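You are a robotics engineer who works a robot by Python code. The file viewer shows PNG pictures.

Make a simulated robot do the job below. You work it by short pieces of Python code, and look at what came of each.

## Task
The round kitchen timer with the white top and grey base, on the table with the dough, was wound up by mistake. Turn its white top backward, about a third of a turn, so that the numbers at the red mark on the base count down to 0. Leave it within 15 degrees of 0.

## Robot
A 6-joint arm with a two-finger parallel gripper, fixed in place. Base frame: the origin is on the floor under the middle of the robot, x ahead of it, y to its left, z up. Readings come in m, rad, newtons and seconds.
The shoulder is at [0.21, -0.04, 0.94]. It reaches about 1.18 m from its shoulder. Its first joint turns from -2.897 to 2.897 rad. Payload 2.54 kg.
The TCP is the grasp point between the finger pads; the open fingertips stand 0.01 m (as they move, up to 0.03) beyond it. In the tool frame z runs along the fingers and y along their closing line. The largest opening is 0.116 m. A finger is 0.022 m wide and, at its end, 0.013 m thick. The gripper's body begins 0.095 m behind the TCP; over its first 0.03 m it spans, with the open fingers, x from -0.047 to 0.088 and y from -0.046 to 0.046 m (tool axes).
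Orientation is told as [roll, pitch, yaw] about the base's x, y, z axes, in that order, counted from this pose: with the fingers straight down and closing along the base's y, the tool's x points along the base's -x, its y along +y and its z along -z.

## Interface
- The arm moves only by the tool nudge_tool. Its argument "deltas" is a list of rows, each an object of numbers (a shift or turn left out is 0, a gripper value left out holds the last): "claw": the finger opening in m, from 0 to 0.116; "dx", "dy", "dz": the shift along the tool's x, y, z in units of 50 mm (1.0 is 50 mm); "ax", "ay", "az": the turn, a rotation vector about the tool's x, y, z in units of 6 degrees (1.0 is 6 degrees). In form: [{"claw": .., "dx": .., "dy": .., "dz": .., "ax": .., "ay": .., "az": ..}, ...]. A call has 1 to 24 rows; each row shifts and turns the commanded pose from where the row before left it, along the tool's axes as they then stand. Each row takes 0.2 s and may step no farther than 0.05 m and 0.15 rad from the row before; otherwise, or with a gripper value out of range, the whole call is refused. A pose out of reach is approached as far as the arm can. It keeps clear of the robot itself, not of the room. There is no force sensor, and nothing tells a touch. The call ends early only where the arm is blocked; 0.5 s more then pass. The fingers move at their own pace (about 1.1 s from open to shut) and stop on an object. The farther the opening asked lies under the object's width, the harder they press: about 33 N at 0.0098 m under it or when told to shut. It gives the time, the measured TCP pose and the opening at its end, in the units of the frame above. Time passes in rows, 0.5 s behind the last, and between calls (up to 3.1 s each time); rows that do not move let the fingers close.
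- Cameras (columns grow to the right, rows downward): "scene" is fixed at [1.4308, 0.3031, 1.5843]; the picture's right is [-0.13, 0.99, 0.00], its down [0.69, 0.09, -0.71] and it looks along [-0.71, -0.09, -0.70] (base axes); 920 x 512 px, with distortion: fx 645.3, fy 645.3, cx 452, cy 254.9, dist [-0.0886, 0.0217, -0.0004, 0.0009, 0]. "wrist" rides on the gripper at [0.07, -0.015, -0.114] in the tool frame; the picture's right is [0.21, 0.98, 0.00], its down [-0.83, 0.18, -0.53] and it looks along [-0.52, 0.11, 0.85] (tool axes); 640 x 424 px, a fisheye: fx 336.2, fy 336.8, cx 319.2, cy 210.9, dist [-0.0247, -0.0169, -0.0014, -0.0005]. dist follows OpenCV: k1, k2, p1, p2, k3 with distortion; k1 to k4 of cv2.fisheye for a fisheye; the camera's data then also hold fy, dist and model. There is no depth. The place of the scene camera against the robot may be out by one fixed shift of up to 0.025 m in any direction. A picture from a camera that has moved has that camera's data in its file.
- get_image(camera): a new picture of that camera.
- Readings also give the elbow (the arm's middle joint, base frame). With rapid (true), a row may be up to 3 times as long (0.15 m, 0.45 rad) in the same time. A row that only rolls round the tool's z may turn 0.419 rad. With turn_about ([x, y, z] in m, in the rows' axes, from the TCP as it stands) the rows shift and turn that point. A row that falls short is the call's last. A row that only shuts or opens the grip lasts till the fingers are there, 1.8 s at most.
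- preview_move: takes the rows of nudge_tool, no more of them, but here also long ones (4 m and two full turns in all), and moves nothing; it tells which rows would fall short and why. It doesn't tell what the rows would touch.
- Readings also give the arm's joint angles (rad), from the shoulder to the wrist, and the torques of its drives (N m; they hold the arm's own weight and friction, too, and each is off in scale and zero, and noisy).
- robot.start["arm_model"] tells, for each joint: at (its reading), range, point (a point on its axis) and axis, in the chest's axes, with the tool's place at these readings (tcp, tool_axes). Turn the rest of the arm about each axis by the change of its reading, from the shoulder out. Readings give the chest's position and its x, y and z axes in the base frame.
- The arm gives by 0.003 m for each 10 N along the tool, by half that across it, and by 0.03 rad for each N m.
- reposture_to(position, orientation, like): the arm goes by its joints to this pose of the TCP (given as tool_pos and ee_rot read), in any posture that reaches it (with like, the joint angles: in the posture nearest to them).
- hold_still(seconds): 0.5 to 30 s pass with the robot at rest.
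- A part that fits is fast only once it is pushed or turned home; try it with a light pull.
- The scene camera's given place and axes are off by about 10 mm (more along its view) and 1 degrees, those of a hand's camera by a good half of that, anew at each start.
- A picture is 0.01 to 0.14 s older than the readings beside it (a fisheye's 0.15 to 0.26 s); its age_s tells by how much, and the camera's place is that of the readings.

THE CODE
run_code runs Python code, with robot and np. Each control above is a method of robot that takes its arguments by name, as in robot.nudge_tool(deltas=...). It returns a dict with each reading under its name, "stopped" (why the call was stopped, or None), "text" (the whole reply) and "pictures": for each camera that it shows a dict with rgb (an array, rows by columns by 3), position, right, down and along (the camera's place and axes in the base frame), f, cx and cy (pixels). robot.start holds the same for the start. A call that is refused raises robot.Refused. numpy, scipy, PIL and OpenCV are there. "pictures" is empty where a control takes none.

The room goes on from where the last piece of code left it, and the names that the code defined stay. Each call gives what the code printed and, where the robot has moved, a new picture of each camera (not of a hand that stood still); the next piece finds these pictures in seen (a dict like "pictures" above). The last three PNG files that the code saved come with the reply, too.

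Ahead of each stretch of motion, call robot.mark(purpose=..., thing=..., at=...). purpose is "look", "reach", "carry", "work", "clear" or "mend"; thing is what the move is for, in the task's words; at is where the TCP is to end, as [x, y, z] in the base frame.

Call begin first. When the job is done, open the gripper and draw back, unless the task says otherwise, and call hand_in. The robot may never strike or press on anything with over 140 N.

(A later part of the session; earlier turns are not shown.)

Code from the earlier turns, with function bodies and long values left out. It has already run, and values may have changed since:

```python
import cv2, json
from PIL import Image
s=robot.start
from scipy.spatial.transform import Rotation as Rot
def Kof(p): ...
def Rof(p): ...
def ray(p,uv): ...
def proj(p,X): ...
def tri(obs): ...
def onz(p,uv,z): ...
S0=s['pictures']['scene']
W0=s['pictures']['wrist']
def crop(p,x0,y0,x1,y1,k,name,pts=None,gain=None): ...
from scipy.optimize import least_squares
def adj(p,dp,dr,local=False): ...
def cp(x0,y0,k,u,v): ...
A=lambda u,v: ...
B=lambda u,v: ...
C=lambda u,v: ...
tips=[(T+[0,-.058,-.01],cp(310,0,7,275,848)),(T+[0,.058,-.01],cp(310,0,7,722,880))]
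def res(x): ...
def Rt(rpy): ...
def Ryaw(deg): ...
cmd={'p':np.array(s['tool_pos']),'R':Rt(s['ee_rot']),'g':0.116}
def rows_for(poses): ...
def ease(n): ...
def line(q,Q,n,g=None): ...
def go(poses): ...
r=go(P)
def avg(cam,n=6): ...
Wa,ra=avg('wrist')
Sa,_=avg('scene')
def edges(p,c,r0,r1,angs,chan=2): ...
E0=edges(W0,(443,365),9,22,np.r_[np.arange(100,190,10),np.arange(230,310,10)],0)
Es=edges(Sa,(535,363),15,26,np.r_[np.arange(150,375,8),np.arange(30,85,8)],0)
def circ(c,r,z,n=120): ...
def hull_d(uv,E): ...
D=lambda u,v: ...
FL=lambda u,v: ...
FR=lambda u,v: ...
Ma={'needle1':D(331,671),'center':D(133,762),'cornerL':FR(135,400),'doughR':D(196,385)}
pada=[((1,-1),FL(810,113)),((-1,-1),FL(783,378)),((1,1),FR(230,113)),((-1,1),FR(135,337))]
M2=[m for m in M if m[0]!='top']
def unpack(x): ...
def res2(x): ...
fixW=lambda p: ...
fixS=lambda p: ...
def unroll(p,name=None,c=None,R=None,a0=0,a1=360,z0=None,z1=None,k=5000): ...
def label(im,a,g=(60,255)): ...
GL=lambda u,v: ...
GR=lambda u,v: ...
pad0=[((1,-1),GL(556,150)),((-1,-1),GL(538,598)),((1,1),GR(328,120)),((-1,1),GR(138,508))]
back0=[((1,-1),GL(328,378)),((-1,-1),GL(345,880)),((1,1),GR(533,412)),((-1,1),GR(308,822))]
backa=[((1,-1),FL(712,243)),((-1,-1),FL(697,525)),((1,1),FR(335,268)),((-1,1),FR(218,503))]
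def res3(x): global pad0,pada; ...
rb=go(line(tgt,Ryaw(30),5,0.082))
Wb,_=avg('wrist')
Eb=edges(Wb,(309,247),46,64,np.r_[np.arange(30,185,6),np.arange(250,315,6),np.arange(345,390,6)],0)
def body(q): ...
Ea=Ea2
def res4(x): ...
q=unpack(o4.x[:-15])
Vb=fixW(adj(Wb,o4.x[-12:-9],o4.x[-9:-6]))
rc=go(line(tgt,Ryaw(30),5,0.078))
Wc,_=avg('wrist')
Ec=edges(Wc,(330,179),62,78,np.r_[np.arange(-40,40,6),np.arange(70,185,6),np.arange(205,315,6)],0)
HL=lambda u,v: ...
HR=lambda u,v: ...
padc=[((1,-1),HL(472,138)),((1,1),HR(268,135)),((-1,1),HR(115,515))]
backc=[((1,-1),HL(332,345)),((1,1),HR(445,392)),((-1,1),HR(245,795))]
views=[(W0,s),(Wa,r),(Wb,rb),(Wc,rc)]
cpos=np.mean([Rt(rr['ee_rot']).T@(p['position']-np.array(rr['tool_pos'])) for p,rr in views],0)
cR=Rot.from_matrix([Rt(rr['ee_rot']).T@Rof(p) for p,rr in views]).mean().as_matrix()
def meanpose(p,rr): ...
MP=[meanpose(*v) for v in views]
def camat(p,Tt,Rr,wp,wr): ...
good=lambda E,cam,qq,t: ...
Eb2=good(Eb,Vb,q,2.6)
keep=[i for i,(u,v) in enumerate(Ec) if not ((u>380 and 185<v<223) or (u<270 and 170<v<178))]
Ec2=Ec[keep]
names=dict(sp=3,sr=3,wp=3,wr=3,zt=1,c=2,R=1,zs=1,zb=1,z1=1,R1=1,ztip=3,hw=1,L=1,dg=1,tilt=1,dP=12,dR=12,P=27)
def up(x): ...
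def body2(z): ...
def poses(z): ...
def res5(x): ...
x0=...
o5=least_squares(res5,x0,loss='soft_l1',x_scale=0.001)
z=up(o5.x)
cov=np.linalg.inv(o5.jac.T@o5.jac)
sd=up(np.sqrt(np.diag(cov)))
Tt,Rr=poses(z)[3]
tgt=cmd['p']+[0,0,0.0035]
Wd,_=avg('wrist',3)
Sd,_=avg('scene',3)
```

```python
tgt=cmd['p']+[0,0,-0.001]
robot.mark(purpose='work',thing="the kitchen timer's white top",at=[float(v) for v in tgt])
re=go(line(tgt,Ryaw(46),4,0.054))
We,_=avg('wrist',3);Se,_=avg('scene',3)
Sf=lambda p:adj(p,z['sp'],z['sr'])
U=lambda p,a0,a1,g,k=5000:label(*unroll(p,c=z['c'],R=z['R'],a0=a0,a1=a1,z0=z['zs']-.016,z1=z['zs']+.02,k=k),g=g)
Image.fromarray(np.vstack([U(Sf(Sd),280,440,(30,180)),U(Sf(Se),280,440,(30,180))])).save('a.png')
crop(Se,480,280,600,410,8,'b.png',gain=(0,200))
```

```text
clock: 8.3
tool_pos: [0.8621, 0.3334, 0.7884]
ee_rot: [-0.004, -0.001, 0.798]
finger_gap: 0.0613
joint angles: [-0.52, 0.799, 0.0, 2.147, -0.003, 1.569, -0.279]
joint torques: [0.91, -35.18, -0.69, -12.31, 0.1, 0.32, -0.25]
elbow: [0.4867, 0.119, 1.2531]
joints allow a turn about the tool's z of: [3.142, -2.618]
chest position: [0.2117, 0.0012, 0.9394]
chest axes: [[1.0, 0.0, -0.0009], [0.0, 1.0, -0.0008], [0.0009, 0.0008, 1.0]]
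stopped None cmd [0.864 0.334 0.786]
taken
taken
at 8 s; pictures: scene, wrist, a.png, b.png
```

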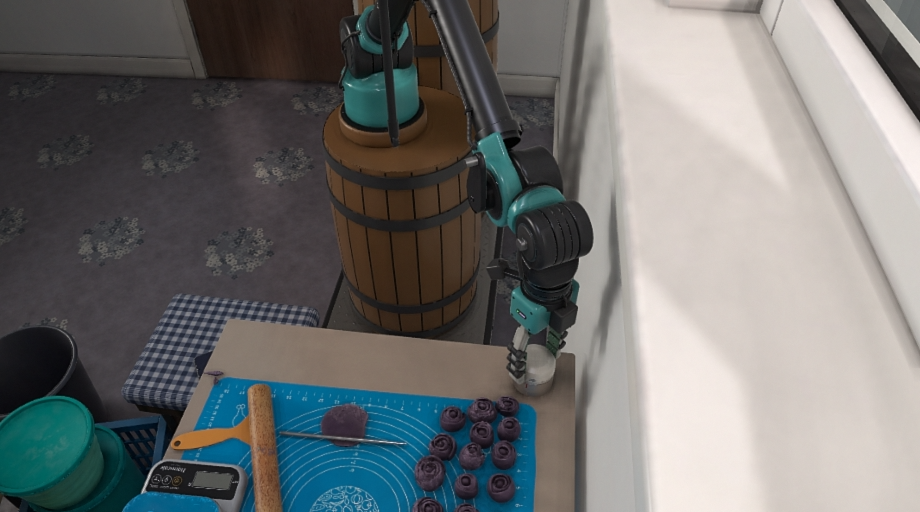

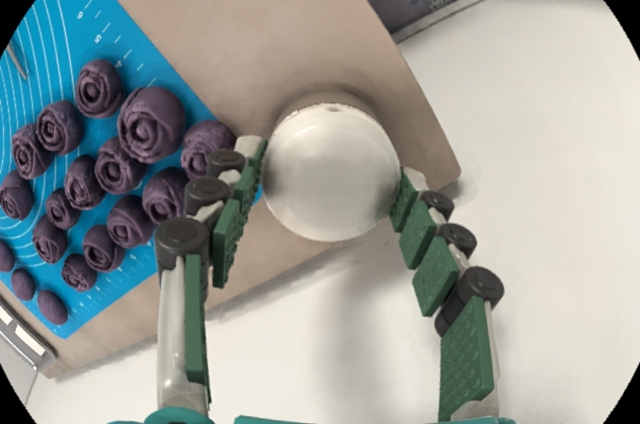

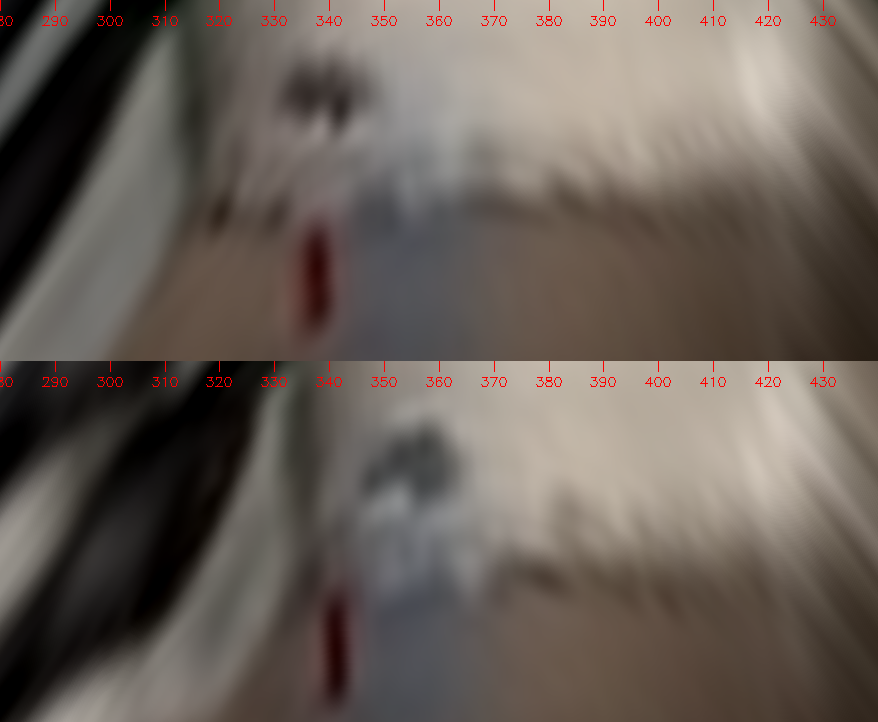

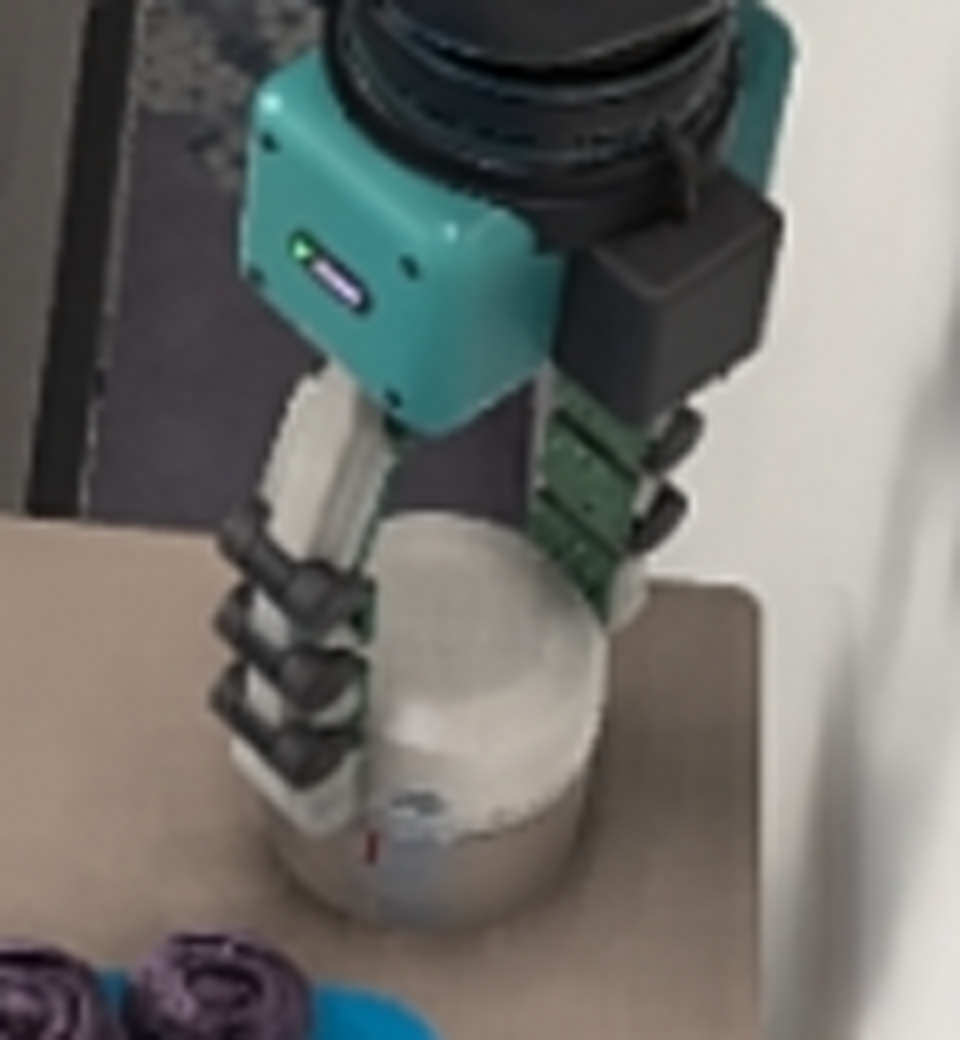

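```python
tgt=cmd['p']+[0,0,-0.0012]
robot.mark(purpose='work',thing="the kitchen timer's white top",at=[float(v) for v in tgt])
P=[(tgt,Ryaw(46),0.054)]+[(tgt,Ryaw(46+(150-46)*u),0.054) for u in ease(18)]
print(robot.preview_move(deltas=rows_for(P))['text'])
rf=go(P)
Wf,_=avg('wrist',3);Sg,_=avg('scene',3)
Tf,Rf=meanpose(Wf,rf);Vf=camat(Wf,Tf,Rf,z['wp'],z['wr'])
Image.fromarray(np.vstack([U(Sf(Sg),280,440,(30,180)),U(Vf,280,440,(60,255))])).save('a.png')
crop(Sg,480,280,600,410,8,'b.png',gain=(0,200))
crop(Wf,260,70,400,170,9,'c.png')
```

```text
every row is in reach
clock: 12.4
tool_pos: [0.8622, 0.3333, 0.7884]
ee_rot: [-0.003, 0.0, 2.617]
finger_gap: 0.0613
joint angles: [-0.52, 0.798, 0.0, 2.149, 0.0, 1.566, -2.096]
joint torques: [-0.56, -33.96, -0.41, -11.68, 0.61, 0.41, -0.29]
elbow: [0.4874, 0.1175, 1.2504]
joints allow a turn about the tool's z of: [5.061, -0.873]
chest position: [0.2116, 0.001, 0.9394]
chest axes: [[1.0, 0.0, -0.0009], [0.0, 1.0, -0.0007], [0.0009, 0.0007, 1.0]]
stopped None cmd [0.864  0.334  0.7848]
taken
taken
at 12 s; pictures: scene, wrist, a.png, b.png, c.png
```

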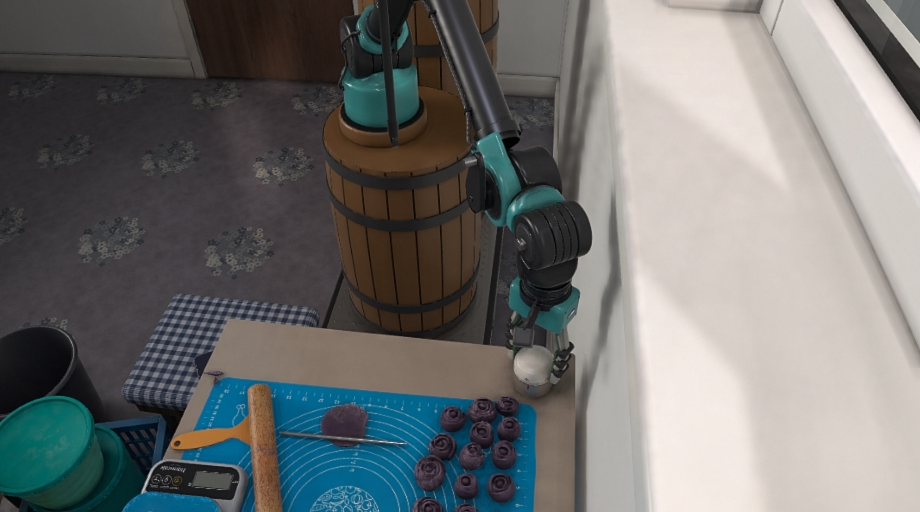

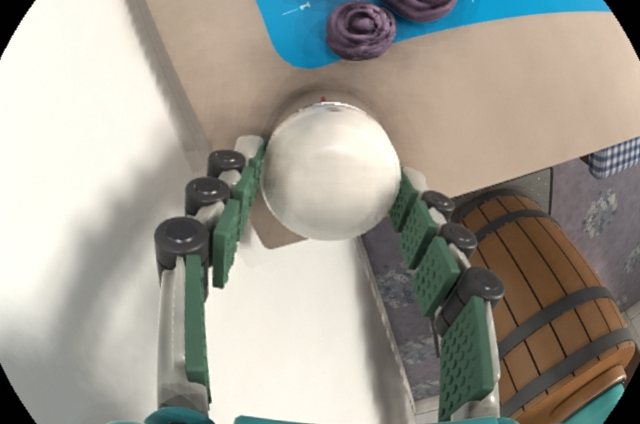

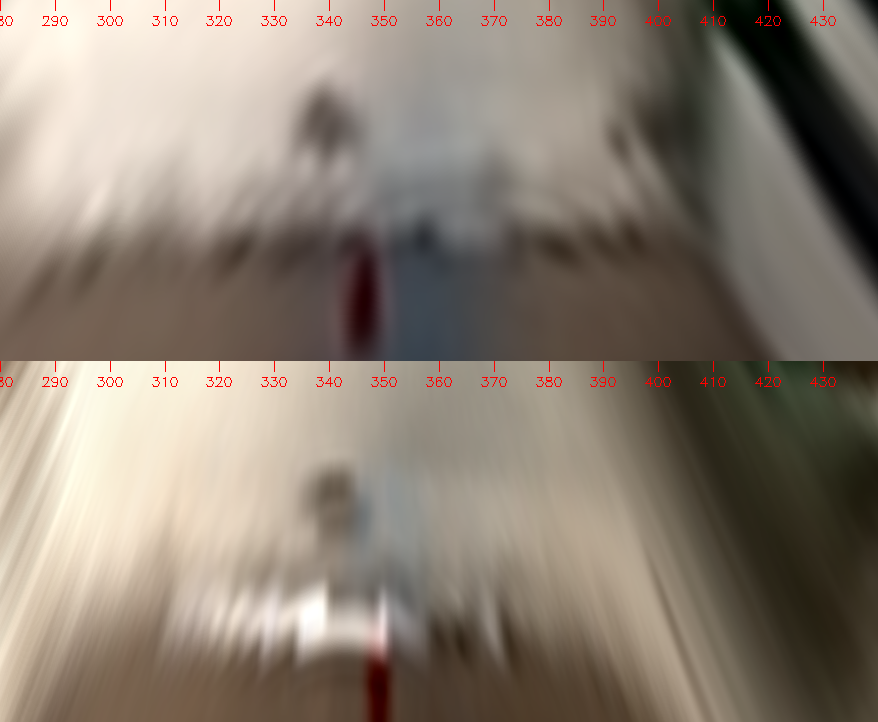

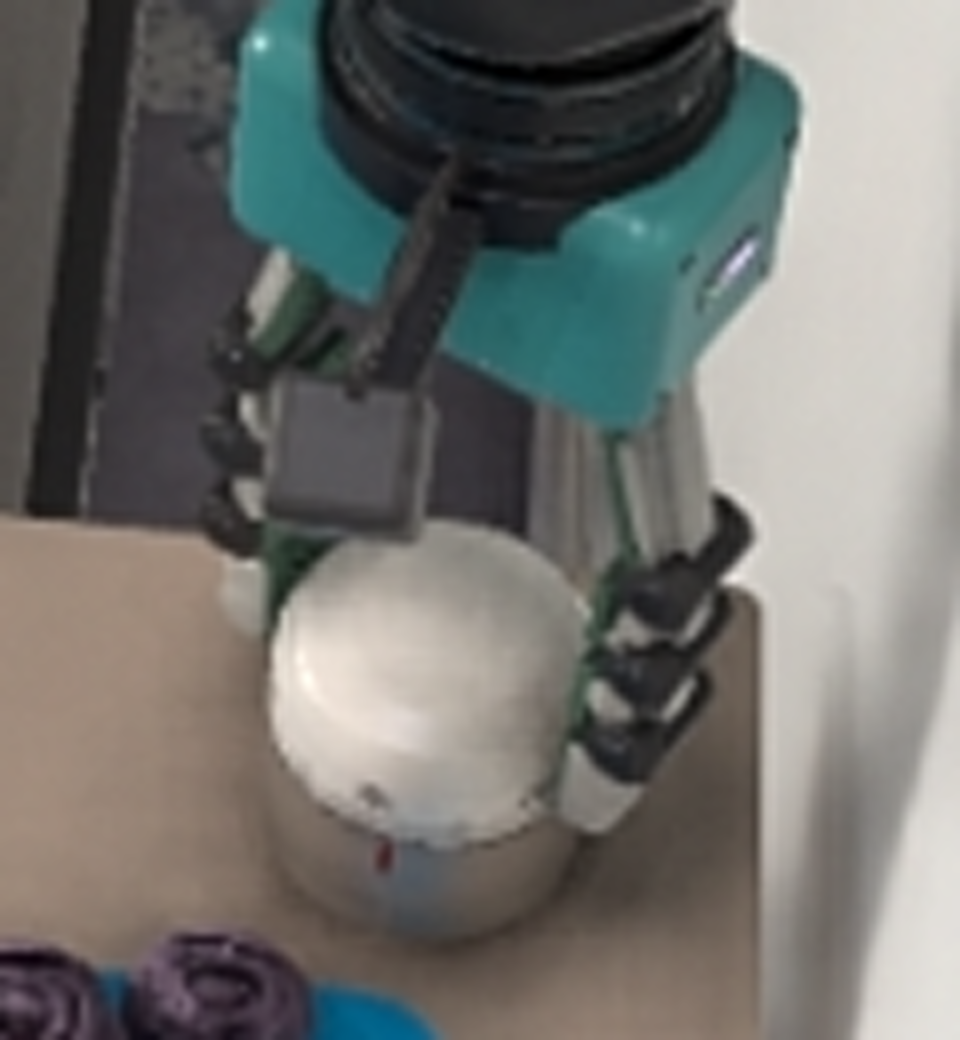

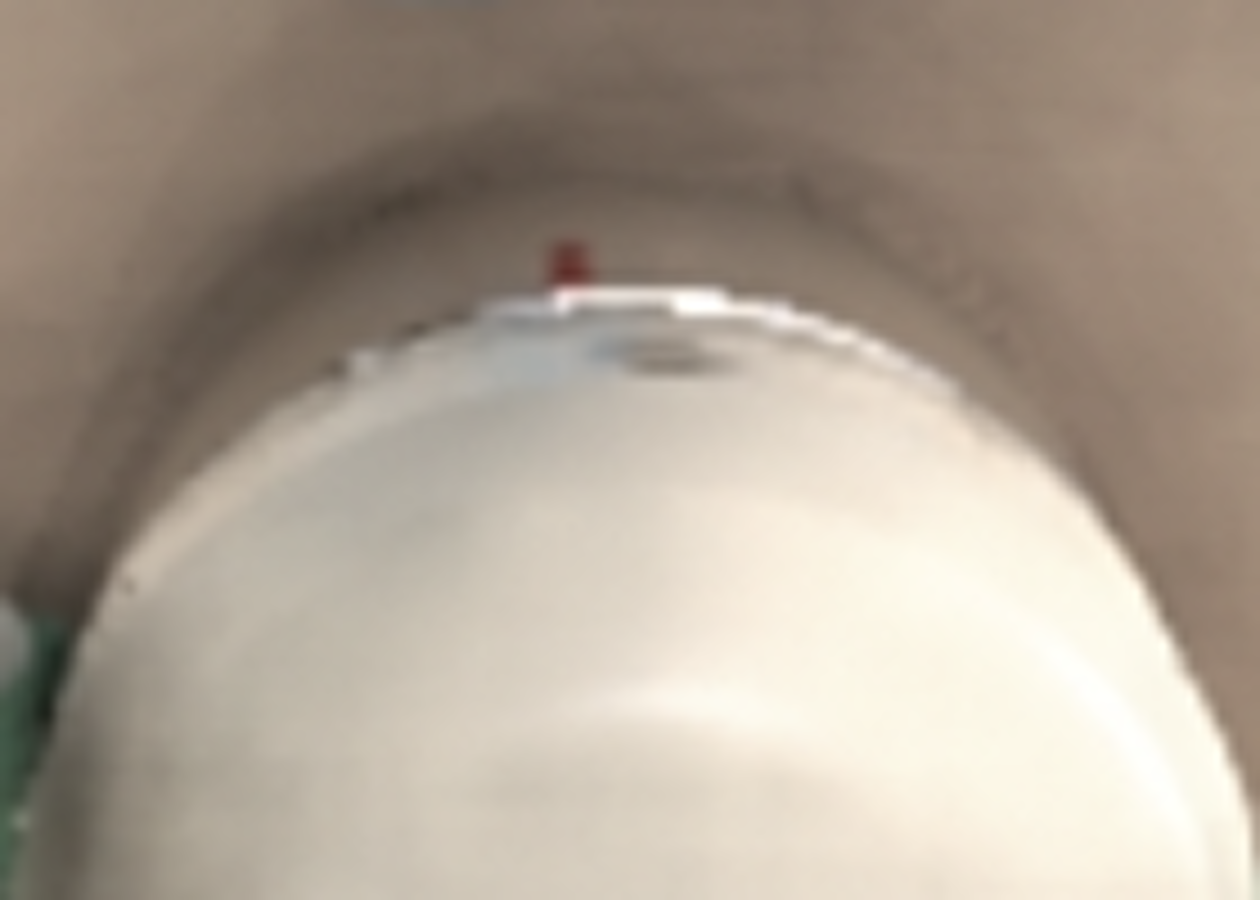

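```python
robot.mark(purpose='work',thing="the kitchen timer's white top",at=[float(v) for v in cmd['p']])
rg=go(line(cmd['p'],Ryaw(157.5),3,0.054))
Wg,_=avg('wrist',3);Sh,_=avg('scene',3)
Tg,Rg=meanpose(Wg,rg);Vg=camat(Wg,Tg,Rg,z['wp'],z['wr'])
Image.fromarray(np.vstack([U(Sf(Sh),280,440,(30,180)),U(Vg,280,440,(60,255))])).save('a.png')
crop(Wg,260,70,400,170,9,'c.png')
```

```text
clock: 13.4
tool_pos: [0.8633, 0.332, 0.7887]
ee_rot: [-0.003, 0.0, 2.747]
finger_gap: 0.0613
joint angles: [-0.518, 0.799, 0.0, 2.147, 0.002, 1.566, -2.229]
joint torques: [-0.43, -34.32, -0.39, -12.22, 0.54, 0.44, -0.27]
elbow: [0.4872, 0.1181, 1.2507]
joints allow a turn about the tool's z of: [5.236, -0.698]
chest position: [0.2116, 0.001, 0.9394]
chest axes: [[1.0, 0.0, -0.0009], [0.0, 1.0, -0.0007], [0.0009, 0.0007, 1.0]]
stopped None cmd [0.864  0.334  0.7848]
taken
taken
at 13 s; pictures: scene, wrist, a.png, c.png
```

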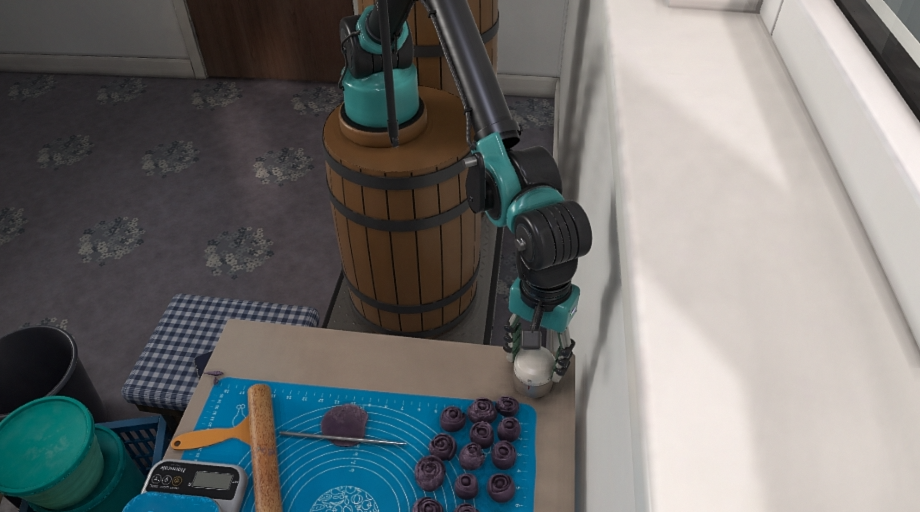

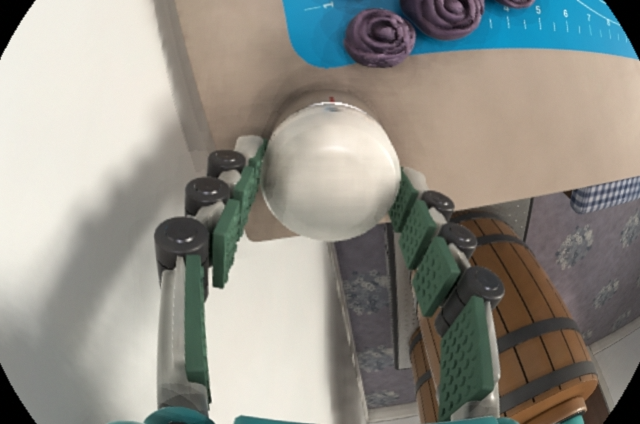

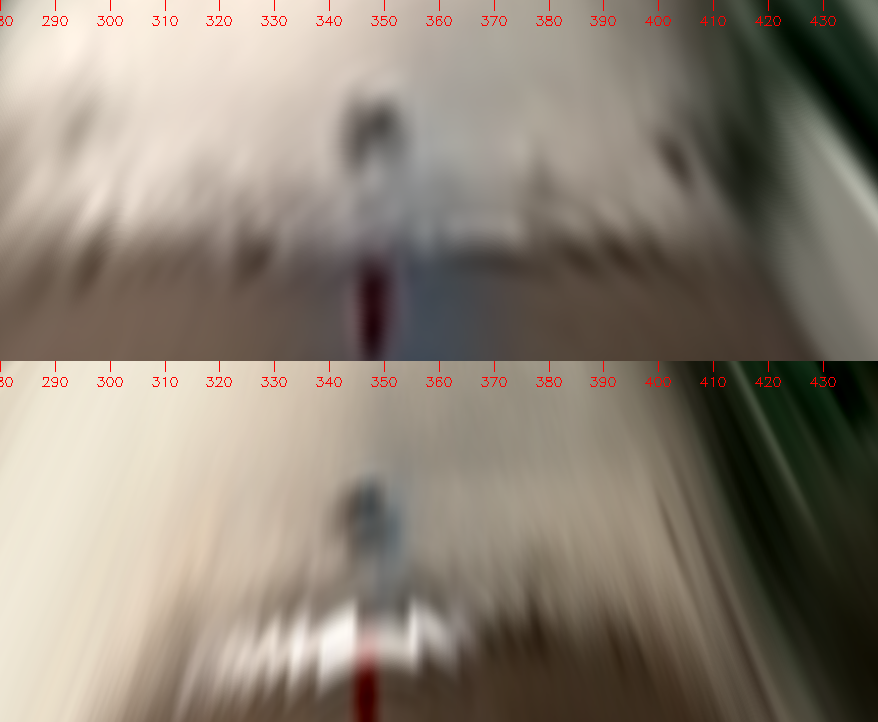

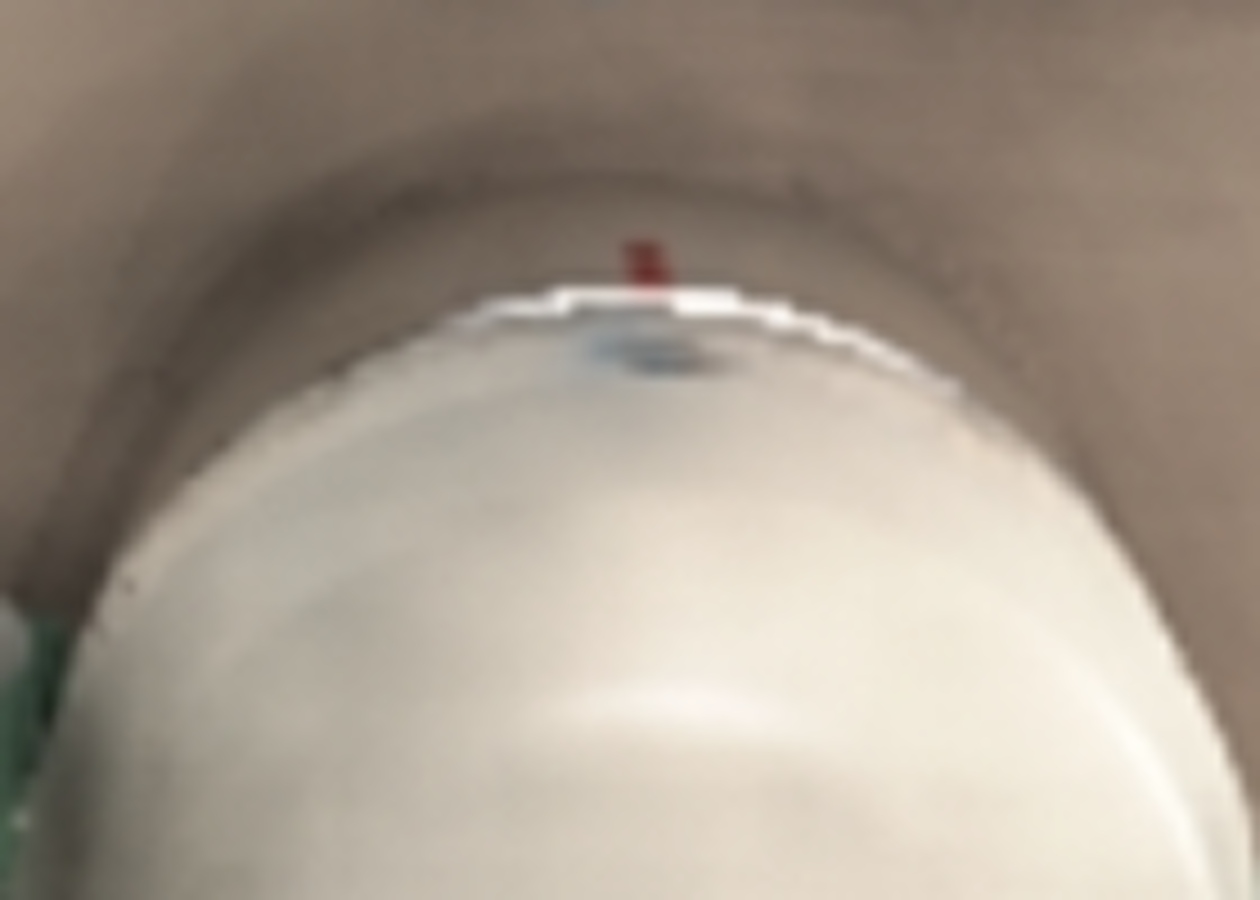

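```python
p0=cmd['p'].copy();Q=cmd['R'];end=np.array([0.80,0.235,0.89])
robot.mark(purpose='clear',thing="the kitchen timer",at=[float(v) for v in end])
P=[(p0,Q,0.076),(p0+[0,0,.005],Q,0.076),(p0+[0,0,.017],Q,0.076),(p0+[0,-.001,.033],Q,0.076),(p0+[-.005,-.010,.050],Q,0.076),
   (p0+[-.017,-.028,.066],Q,0.076),(p0+[-.033,-.052,.081],Q,0.116),(p0+[-.049,-.076,.094],Q,0.116),(p0+[-.060,-.093,.102],Q,0.116),(end,Q,0.116)]
print(robot.preview_move(deltas=rows_for(P))['text'])
rh=go(P)
Si,_=avg('scene',4)
Image.fromarray(np.vstack([U(Sf(Sa),280,440,(40,200)),U(Sf(Si),280,440,(40,200))])).save('a.png')
Image.fromarray(np.hstack([cv2.resize(p['rgb'][330:440,480:590].astype(np.uint8),None,fx=7,fy=7,interpolation=cv2.INTER_CUBIC) for p in (S0,Si)])).save('b.png')
```

```text
every row is in reach
clock: 16.6
tool_pos: [0.7976, 0.2339, 0.8933]
ee_rot: [-0.002, -0.002, 2.749]
finger_gap: 0.1157
joint angles: [-0.436, 0.478, 0.0, 2.091, 0.002, 1.569, -2.313]
joint torques: [0.39, -27.35, -0.42, -14.2, 0.14, 0.39, -0.3]
elbow: [0.3936, 0.0456, 1.3366]
joints allow a turn about the tool's z of: [5.236, -0.698]
chest position: [0.2117, 0.0009, 0.9394]
chest axes: [[1.0, -0.0001, -0.0009], [0.0001, 1.0, -0.0005], [0.0009, 0.0005, 1.0]]
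stopped None cmd [0.8   0.235 0.89 ]
taken
at 17 s; pictures: scene, wrist, a.png, b.png
```

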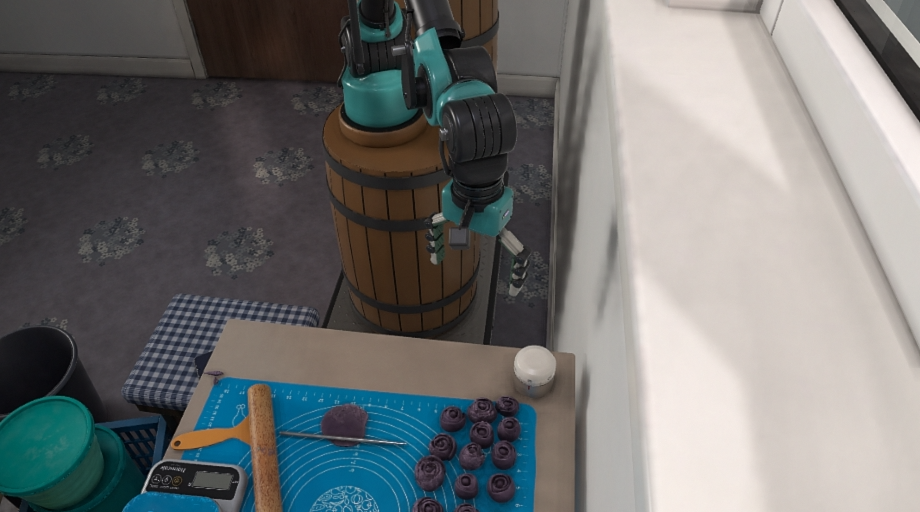

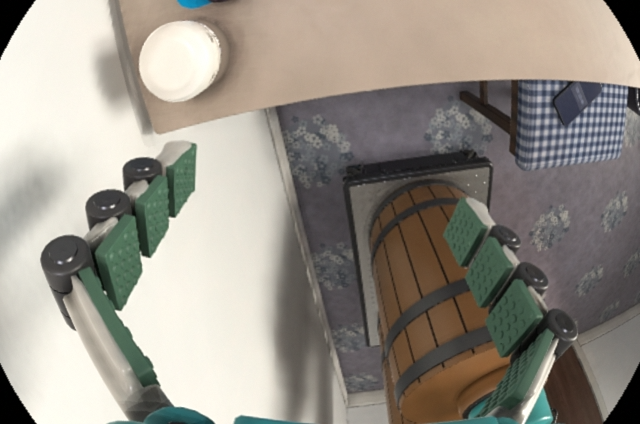

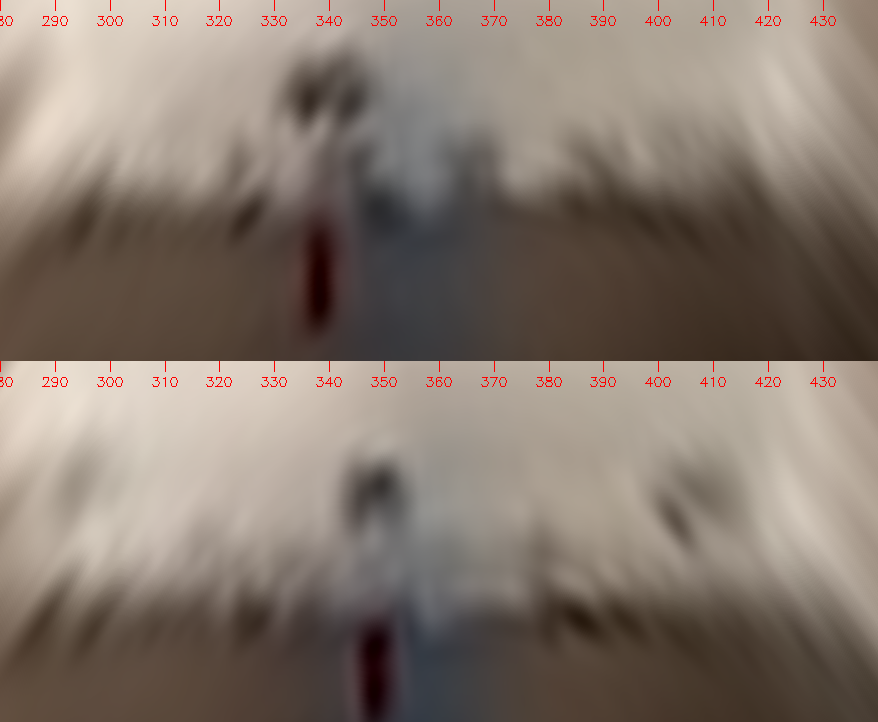

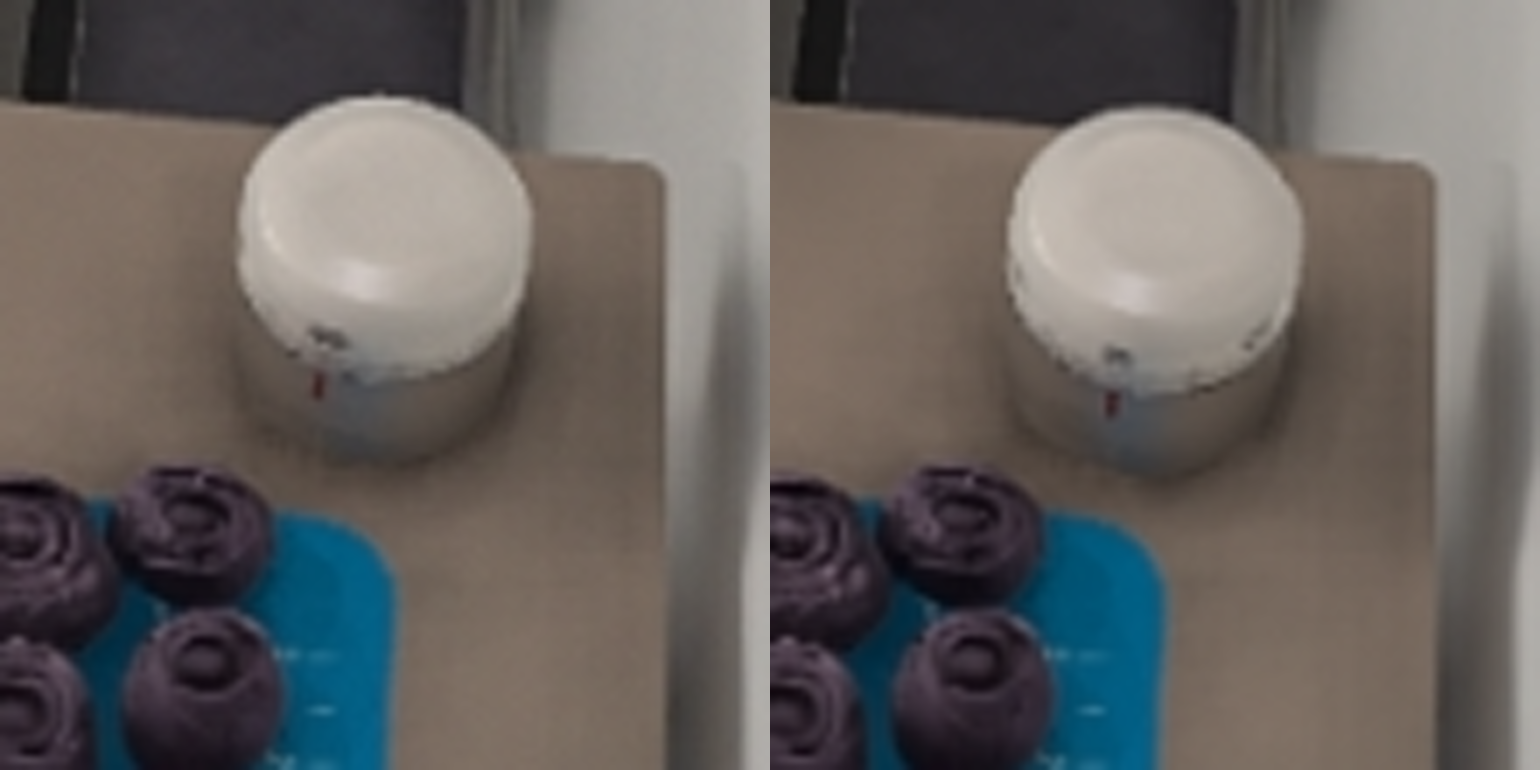

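Request:
hand_in()

```text
Handed in.
```

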